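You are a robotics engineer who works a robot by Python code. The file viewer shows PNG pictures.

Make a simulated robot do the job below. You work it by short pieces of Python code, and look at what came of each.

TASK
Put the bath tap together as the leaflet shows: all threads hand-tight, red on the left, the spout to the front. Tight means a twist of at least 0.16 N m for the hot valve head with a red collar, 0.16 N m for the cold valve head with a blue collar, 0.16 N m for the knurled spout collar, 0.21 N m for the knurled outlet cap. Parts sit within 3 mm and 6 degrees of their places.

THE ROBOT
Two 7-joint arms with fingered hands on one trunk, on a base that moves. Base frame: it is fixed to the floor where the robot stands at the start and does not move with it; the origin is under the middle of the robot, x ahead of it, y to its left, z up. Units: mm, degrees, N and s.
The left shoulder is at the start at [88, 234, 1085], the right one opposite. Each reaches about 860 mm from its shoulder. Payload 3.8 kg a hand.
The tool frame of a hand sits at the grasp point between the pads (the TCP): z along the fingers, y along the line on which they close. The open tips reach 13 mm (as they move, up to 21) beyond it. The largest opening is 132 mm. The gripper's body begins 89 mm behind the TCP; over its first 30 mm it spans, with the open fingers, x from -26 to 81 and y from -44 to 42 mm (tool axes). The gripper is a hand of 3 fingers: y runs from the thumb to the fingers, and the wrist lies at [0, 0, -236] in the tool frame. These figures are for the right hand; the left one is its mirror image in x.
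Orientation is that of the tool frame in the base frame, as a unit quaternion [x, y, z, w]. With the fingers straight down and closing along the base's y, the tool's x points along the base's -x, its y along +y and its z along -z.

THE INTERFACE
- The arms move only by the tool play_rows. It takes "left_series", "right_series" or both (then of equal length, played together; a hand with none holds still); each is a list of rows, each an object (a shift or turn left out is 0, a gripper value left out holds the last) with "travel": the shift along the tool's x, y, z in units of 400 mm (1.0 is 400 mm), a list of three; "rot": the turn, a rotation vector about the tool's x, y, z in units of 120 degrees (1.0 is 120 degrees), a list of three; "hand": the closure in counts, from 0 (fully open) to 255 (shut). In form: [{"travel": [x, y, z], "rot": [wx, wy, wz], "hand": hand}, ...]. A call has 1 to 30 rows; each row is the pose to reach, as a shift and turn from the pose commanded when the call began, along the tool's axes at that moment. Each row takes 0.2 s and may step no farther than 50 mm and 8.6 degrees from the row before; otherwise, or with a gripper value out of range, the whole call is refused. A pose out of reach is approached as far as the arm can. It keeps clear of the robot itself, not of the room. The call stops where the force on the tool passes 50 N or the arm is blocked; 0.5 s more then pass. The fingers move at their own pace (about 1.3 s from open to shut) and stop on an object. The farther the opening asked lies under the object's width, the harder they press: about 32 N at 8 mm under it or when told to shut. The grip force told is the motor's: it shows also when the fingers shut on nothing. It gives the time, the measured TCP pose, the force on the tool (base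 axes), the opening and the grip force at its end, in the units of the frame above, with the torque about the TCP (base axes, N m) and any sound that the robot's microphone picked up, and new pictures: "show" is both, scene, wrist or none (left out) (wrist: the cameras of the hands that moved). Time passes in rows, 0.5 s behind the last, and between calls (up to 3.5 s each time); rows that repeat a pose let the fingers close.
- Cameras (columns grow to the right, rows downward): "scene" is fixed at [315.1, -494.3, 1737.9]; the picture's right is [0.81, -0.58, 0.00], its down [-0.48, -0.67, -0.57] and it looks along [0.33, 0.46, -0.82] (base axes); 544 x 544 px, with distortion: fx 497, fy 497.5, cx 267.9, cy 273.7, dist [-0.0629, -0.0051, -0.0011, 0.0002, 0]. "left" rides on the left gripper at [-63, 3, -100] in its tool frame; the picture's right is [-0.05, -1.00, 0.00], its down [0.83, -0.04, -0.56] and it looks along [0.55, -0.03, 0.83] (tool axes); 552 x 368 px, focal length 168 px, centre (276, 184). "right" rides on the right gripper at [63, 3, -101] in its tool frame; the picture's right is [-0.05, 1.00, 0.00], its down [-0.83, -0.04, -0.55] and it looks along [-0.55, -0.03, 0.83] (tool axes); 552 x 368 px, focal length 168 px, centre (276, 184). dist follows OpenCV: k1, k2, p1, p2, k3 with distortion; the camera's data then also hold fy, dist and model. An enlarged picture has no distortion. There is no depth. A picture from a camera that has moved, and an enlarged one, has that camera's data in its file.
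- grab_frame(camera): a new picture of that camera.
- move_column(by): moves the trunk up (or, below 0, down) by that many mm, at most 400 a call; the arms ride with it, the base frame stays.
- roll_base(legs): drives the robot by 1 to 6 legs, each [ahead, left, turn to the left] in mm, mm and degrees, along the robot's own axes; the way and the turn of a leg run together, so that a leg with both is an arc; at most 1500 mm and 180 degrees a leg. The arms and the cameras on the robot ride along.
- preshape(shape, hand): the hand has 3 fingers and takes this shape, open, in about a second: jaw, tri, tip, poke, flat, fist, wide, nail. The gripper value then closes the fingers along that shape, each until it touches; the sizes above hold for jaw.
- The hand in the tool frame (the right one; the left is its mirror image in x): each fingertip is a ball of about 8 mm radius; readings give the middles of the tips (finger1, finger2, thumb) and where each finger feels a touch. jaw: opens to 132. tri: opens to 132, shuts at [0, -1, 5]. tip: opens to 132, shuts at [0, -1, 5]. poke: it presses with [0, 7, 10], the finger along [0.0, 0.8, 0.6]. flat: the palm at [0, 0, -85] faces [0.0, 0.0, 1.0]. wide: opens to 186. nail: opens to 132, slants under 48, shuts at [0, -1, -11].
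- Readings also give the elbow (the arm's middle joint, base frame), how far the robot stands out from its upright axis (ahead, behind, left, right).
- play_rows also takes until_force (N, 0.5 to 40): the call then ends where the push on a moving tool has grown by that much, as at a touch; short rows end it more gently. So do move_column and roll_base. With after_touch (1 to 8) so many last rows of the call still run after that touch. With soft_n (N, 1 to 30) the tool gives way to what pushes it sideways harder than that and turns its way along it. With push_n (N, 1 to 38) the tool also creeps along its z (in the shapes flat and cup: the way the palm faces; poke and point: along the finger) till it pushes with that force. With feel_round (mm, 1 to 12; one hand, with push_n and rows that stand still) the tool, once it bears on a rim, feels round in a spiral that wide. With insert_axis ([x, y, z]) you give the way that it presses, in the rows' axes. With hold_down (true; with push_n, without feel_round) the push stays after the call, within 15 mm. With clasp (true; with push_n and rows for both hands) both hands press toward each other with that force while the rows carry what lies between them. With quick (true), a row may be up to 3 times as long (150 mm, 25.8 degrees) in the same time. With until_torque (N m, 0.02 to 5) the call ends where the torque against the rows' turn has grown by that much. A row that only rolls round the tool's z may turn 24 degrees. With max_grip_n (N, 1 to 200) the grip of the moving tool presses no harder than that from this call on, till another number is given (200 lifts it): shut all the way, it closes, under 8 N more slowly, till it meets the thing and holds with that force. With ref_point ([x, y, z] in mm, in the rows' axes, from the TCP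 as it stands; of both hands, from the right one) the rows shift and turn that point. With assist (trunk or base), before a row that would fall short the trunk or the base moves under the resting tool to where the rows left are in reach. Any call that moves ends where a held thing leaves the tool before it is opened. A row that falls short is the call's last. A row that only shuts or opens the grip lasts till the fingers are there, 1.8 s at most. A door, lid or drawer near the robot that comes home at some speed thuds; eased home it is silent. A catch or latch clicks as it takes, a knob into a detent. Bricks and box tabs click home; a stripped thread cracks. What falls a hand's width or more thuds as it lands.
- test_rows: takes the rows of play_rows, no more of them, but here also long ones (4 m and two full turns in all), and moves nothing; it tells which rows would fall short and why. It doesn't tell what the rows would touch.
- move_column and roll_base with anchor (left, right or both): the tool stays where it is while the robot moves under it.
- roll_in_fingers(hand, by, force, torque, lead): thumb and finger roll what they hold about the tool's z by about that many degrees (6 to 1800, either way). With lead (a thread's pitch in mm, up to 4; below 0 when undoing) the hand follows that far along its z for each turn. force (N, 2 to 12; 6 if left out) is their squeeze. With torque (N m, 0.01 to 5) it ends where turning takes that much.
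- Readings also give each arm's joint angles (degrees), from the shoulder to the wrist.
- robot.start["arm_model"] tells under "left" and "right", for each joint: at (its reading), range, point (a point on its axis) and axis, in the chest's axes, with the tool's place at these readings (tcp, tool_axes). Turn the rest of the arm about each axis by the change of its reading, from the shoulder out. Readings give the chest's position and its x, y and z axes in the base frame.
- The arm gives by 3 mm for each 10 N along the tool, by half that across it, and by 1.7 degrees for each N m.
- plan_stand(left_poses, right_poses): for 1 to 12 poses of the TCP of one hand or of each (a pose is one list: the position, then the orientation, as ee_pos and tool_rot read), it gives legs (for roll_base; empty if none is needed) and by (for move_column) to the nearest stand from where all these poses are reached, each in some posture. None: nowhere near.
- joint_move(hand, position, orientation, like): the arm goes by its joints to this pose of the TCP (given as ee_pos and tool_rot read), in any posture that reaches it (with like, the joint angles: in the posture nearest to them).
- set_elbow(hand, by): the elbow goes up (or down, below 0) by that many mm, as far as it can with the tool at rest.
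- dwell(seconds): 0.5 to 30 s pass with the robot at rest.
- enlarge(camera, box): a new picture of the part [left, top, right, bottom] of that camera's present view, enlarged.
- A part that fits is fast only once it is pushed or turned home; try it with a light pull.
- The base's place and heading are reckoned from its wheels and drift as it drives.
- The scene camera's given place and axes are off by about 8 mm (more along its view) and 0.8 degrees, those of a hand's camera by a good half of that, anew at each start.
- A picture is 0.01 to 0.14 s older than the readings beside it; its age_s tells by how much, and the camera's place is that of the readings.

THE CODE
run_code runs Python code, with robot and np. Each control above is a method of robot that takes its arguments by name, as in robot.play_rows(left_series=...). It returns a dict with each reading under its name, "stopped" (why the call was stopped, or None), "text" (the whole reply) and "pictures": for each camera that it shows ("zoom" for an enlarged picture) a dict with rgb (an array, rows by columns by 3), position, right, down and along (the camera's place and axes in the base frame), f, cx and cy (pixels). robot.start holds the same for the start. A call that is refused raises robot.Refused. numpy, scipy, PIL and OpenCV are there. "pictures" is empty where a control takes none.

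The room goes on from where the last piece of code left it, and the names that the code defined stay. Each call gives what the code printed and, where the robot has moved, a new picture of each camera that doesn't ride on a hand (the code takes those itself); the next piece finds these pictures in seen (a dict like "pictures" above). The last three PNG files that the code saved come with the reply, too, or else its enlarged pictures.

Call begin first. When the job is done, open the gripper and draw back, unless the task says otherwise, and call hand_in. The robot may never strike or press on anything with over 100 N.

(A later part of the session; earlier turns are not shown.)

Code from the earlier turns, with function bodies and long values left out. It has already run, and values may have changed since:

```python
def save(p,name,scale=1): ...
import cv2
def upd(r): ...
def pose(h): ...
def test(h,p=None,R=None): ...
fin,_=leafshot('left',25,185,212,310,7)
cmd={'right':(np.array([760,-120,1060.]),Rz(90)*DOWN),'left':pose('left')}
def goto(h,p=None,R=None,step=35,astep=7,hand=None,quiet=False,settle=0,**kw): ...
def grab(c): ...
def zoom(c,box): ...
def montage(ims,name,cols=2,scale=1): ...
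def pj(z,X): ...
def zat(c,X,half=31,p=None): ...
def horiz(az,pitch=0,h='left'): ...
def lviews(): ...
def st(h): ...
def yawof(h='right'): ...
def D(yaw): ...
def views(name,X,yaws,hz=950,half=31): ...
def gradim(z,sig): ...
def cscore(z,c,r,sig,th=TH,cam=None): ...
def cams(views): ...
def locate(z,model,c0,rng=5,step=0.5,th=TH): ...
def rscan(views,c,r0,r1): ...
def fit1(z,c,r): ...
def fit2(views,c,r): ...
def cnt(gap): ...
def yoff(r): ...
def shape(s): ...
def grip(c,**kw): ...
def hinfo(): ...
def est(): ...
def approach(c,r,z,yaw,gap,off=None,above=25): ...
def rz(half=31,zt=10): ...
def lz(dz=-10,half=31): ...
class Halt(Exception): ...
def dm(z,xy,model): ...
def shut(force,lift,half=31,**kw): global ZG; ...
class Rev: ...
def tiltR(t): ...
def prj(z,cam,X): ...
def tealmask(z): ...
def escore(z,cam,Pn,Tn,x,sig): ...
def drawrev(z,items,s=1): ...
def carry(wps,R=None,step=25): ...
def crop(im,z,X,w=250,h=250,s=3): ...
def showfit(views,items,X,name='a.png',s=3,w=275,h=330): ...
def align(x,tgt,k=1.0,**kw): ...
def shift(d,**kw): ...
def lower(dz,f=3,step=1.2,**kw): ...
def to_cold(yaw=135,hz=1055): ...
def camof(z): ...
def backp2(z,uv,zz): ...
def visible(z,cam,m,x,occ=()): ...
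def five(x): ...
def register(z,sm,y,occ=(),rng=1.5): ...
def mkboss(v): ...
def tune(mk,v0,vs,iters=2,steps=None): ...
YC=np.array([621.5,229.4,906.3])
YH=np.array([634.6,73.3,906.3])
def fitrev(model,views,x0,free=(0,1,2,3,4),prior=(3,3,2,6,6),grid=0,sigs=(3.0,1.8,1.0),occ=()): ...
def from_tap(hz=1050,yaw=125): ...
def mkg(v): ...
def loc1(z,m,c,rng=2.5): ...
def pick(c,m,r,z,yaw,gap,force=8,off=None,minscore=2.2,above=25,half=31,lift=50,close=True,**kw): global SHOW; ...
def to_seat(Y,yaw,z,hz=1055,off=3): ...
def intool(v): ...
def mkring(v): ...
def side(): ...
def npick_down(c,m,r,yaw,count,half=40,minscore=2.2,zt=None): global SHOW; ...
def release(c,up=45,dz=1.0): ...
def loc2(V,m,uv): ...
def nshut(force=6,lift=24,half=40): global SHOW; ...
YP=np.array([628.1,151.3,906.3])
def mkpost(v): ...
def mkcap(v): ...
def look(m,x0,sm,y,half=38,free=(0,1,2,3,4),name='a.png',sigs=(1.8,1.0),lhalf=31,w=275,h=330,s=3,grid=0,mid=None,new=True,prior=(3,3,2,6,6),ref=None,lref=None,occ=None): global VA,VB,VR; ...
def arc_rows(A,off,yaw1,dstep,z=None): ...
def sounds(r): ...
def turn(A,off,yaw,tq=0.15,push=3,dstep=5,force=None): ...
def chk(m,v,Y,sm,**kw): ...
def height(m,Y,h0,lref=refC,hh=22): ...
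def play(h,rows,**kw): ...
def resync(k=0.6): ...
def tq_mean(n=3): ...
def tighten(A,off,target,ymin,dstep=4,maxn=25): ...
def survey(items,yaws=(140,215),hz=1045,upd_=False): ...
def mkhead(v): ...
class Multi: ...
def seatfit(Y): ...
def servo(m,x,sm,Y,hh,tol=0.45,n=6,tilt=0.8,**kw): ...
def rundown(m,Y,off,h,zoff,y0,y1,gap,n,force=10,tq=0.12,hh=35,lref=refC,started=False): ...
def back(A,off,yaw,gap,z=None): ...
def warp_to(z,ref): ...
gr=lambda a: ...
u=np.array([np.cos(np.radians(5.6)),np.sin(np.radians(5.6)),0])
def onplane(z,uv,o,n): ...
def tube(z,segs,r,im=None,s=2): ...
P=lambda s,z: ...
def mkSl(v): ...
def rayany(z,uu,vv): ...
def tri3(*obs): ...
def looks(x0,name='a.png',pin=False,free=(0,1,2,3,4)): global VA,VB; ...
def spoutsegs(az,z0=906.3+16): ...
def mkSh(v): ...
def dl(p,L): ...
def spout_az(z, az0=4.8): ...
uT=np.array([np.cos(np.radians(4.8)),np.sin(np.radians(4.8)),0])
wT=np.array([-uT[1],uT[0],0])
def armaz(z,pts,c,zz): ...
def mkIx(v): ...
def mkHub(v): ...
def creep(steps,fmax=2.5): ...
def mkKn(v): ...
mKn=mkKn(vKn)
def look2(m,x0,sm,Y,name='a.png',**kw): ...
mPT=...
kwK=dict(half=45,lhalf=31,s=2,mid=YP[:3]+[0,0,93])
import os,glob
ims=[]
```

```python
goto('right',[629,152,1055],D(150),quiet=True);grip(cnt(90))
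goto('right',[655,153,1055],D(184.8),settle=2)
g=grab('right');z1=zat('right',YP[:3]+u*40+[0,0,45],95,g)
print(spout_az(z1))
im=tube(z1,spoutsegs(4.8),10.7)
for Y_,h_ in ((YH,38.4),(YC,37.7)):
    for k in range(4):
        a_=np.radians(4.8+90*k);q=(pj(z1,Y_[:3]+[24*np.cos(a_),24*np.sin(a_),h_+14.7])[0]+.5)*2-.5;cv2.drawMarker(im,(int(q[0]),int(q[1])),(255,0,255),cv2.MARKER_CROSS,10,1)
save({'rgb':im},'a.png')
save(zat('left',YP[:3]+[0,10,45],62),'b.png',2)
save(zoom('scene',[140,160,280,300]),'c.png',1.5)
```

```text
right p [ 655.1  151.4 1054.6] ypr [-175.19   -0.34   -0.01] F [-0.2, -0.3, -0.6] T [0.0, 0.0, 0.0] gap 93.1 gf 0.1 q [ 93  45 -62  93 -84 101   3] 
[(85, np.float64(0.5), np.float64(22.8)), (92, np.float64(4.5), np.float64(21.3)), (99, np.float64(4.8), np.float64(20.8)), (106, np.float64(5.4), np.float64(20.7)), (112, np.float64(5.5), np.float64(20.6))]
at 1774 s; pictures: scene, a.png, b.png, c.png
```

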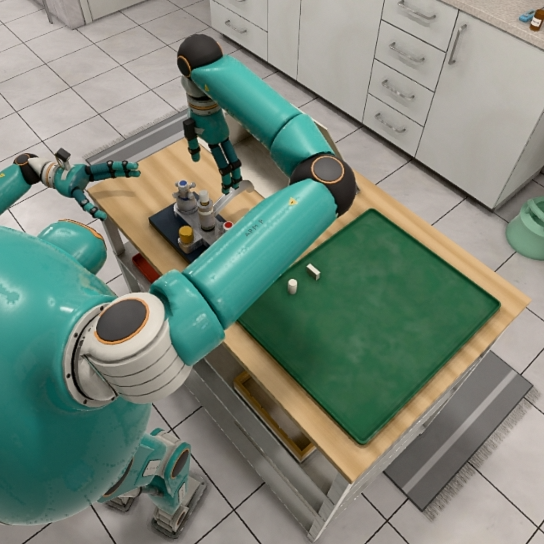

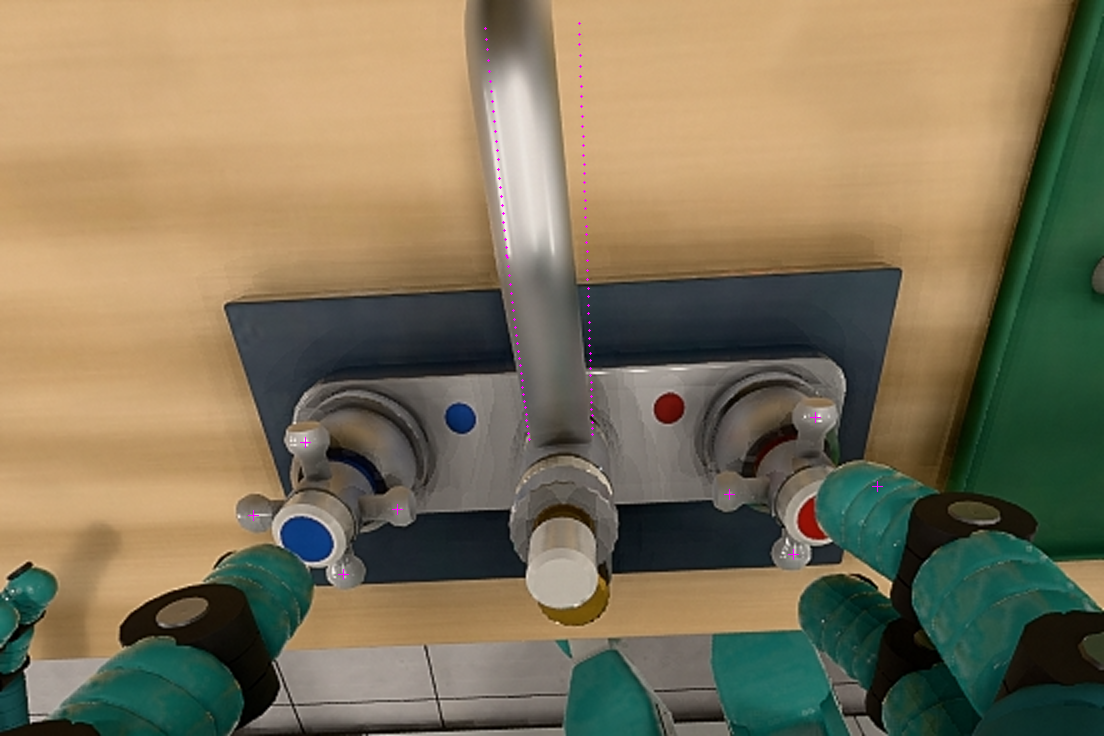

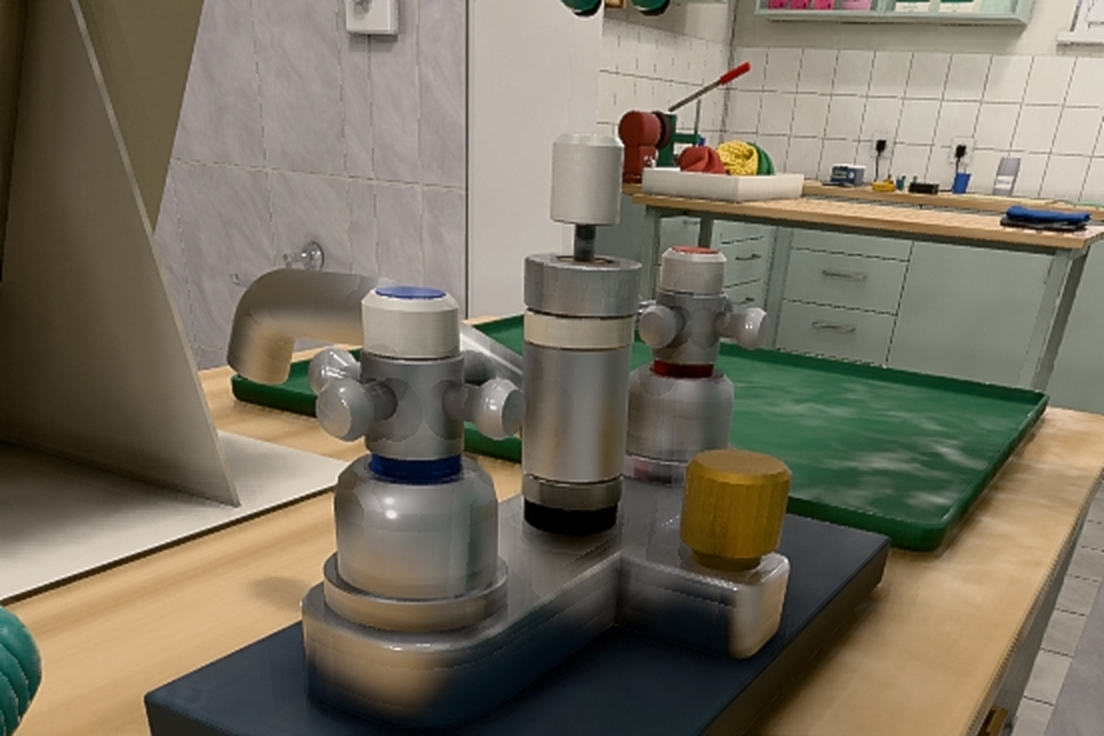

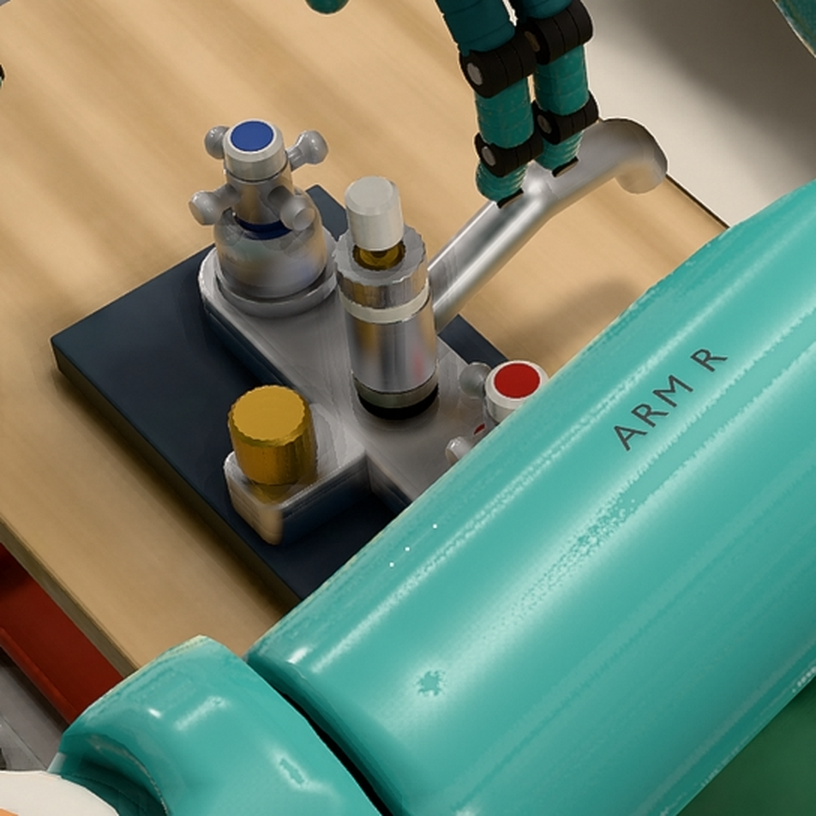

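```python
def saz():
    g=grab('right');z=zat('right',YP[:3]+uT*100+[0,0,49],31,g);o=spout_az(z)[1:]
    return np.round(np.median([np.degrees(b/a) for a,b,c in o]),2)
for i in range(4):
    print(i*20,saz(),saz())
    if i<3: upd(robot.dwell(seconds=20))
```

```text
0 2.85 2.85
20 2.79 2.79
40 2.79 2.79
60 2.81 2.79
at 1834 s; pictures: scene, 2911_zoom.png, 2914_zoom.png, 2916_zoom.png
```

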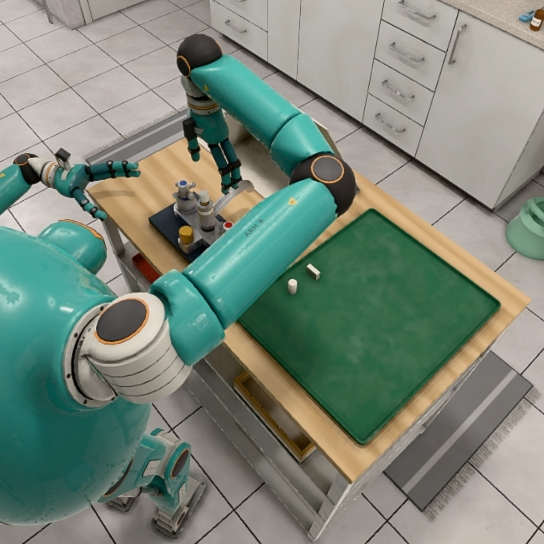

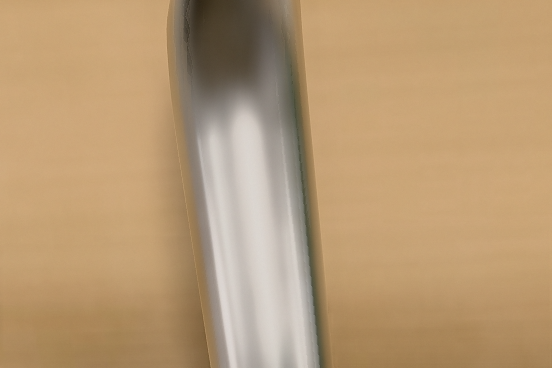

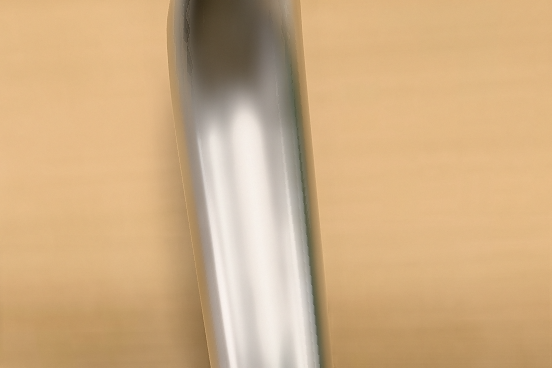

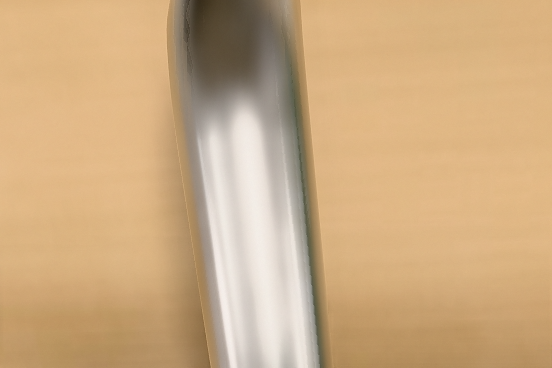

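```python
def centre_spout(lat):
    Tn=np.r_[YP[:2],YP[2]+49+4.7]+uT*90+lat*wT
    goto('right',np.r_[Tn[:2],1050],D(184.8),quiet=True);grip(cnt(42))
    goto('right',Tn+[0,0,40],D(184.8),quiet=True);r=goto('right',Tn,D(184.8),step=6,settle=2,until_force=3,quiet=True)
    if r['stopped']: raise Halt('touch')
    for c in (cnt(30),cnt(24),cnt(19)):
        grip(c,max_grip_n=5);play('right',[{'hand':c}]*2)
    st('right');hinfo();upd(robot.dwell(seconds=1))
    grip(cnt(36));play('right',[{'hand':cnt(36)}]);shift([0,0,50],until_force=4)
    goto('right',[690,156,1045],D(184.8),settle=2,quiet=True)
centre_spout(-1.3)
for i in range(5):
    print(i*10,saz())
    if i<4: upd(robot.dwell(seconds=10))
g=grab('right');z1=zat('right',YP[:3]+u*50+[0,0,45],95,g);save({'rgb':tube(z1,spoutsegs(4.8),10.7)},'a.png')
```

```text
right p [716.4 159.5 961.3] ypr [-175.3     0.23   -0.11] F [0.2, 0.1, 0.6] T [-0.02, 0.01, 0.02] gap 19.0 gf 1.9 q [ 86  42 -67  82 -93  92  -8] 
  tips [[12.7, 17.3, 5.6], [-12.4, 17.3, 5.4], [-0.2, -18.3, 3.8]] touch ['right_touch: [[12.0, 11.0, 3.7], [-11.6, 11.4, 4.1], [0.1, -9.7, 3.2]]'] gap 19.0 gf 1.9
0 -0.25
10 -0.25
20 -0.25
30 -0.25
40 -0.25
at 1891 s; pictures: scene, a.png
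```

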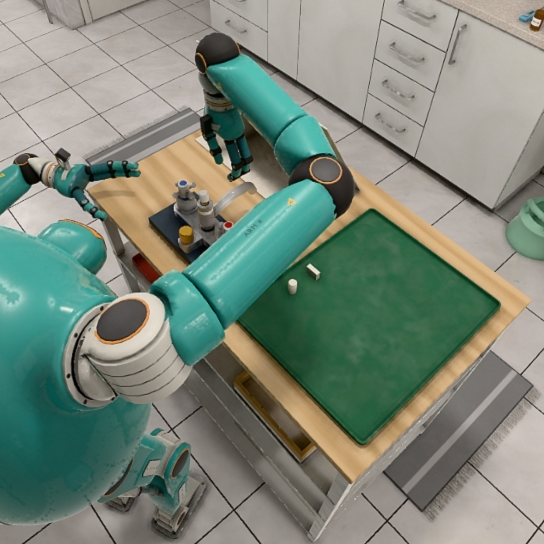

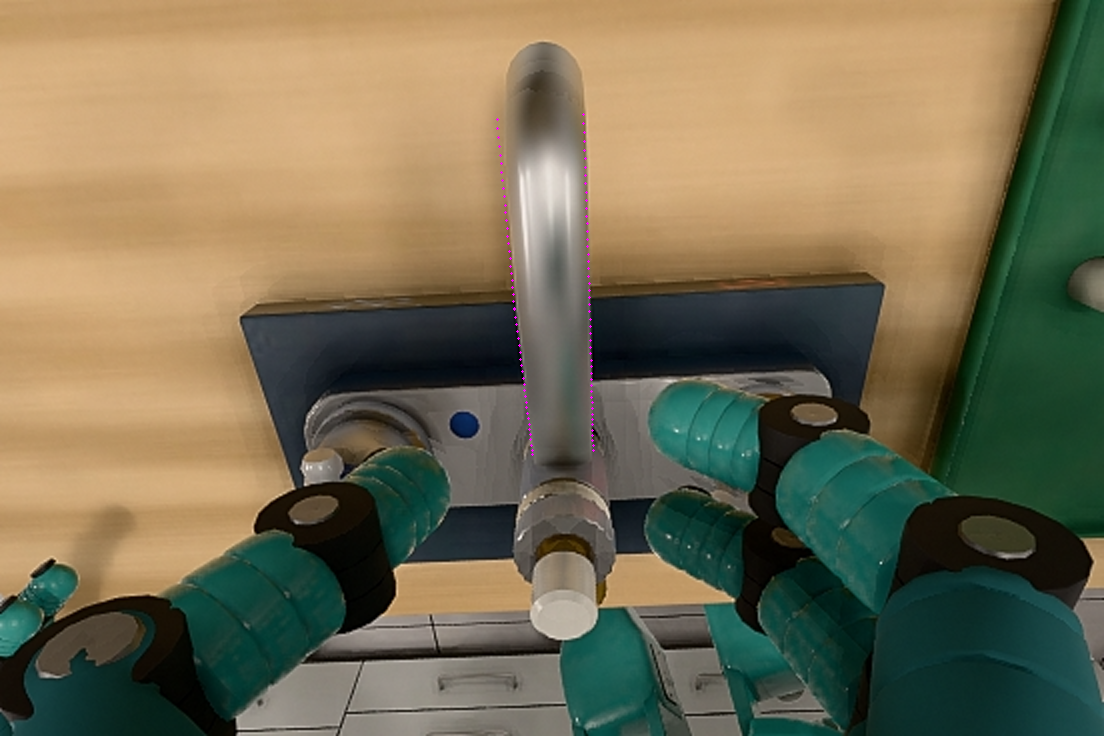

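```python
zl0=zat('left',YP[:3]+[0,10,45],62)
goto('right',[690,156,1070],D(184.8),quiet=True)
carry([[690,40,1080],[720,-120,1070]],D(140));grip(0,max_grip_n=200);st('right')
zl1=zat('left',YP[:3]+[0,10,45],62)
st('left');pl,Rl=pose('left');cmd['left']=(pl,Rl)
tl=pl-Rl.apply([0,0,60])+[0,0,90];print(tl);test('left',tl,Rl)
save({'rgb':np.dstack([gr(warp_to(zl0,zl1)),gr(zl1['rgb']),gr(zl1['rgb'])])},'a.png',2)
```

```text
right p [ 720.7 -118.7 1072. ] ypr [140.01  -0.25  -0.03] F [-0.5, -0.1, -0.3] T [0.04, 0.0, 0.01] gap 130.7 gf 0.1 q [ 82  93 -61 112 -74  95  21] 
left p [507.  326.4 943.4] ypr [  62.64  -89.84 -117.36] F [0.3, -0.5, 0.6] T [-0.01, -0.02, 0.01] gap 131.9 gf 0.0 q [  18   36   -8   92  -55   72 -172] 
[ 472.35  375.38 1033.32]
every row is in reach
left fingertips at the last pose, as now bent (base frame): [[536.0, 414.0, 1045.0], [536.0, 414.0, 1021.0], [413.0, 329.0, 1034.0]]
at 1898 s; pictures: scene, a.png
```

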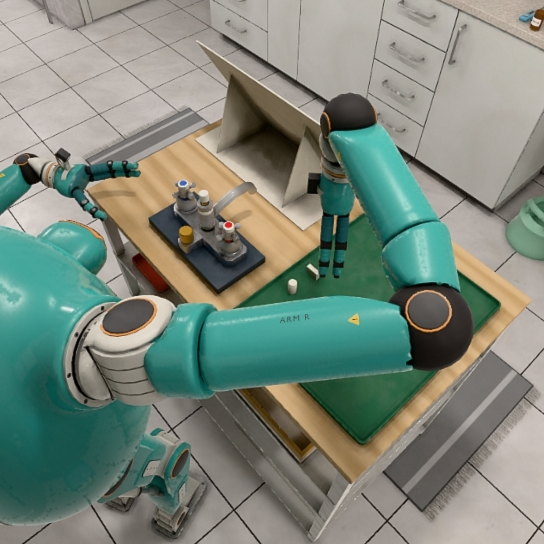

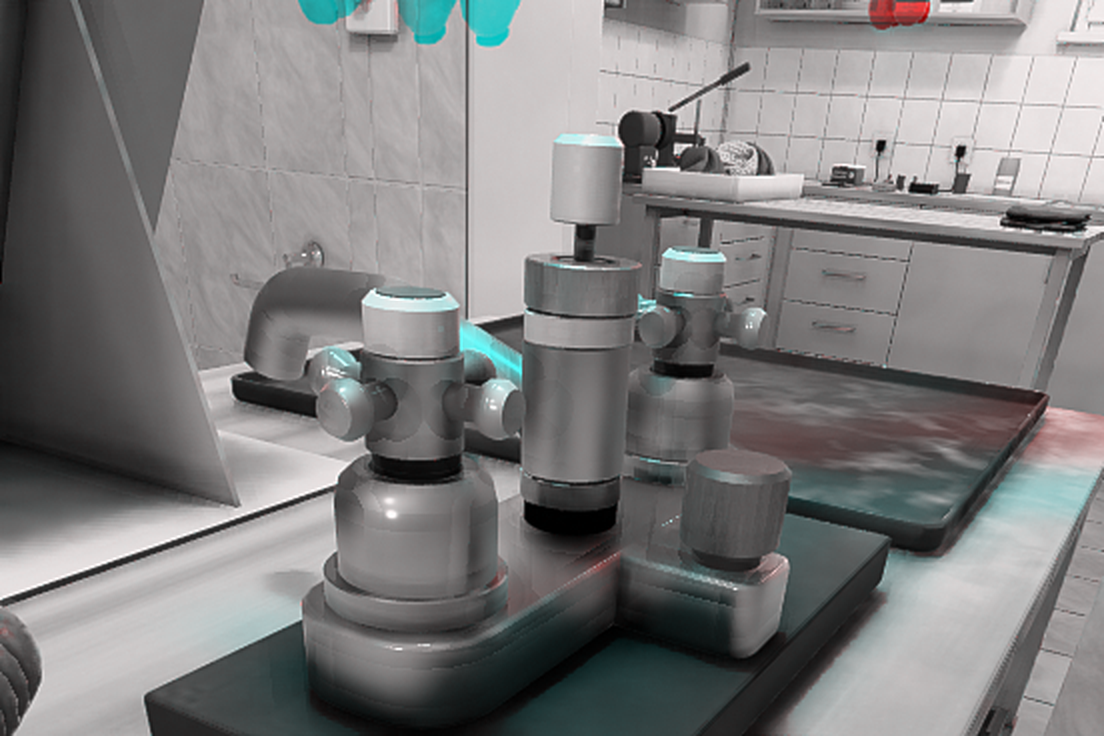

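```python
r=goto('left',tl,Rl,step=15,settle=2,until_force=8);sounds(r)
upd(robot.dwell(seconds=3))
save(zat('left',YP[:3]+[0,10,45],50),'a.png',2)
save(zoom('scene',[140,160,280,300]),'b.png',1.5)
```

```text
left p [ 471.9  375.2 1033.5] ypr [179.17 -89.46 126.04] F [-0.1, -0.3, 0.6] T [0.02, -0.04, -0.04] gap 131.9 gf 0.1 q [  18   45    1   98  -48   75 -163]
at 1906 s; pictures: scene, a.png, b.png
```

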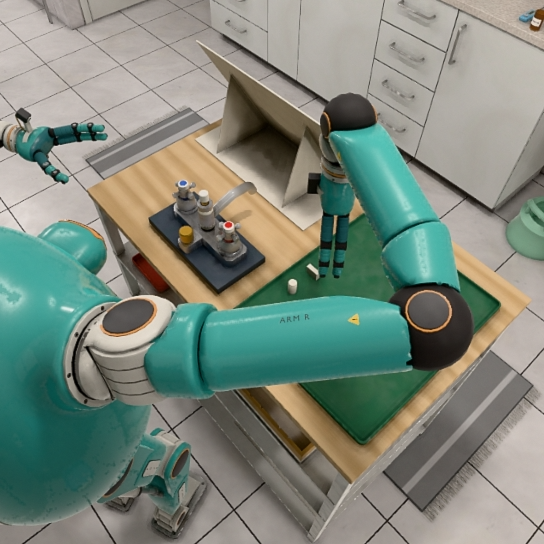

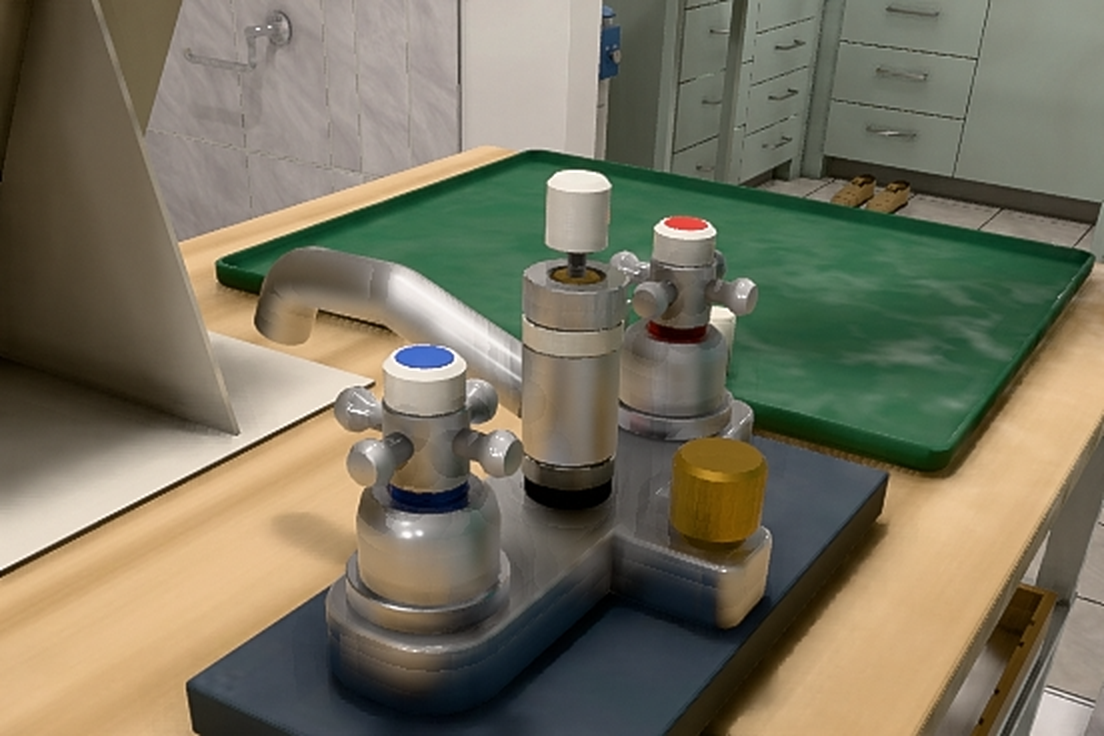

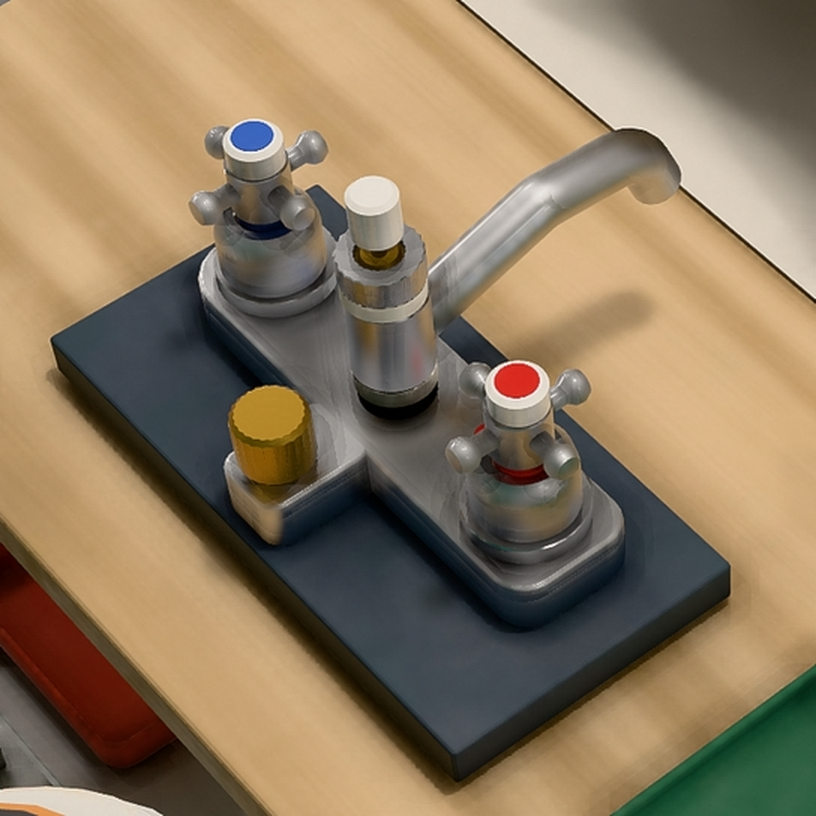

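Request:
hand_in()

```text
Handed in.
```

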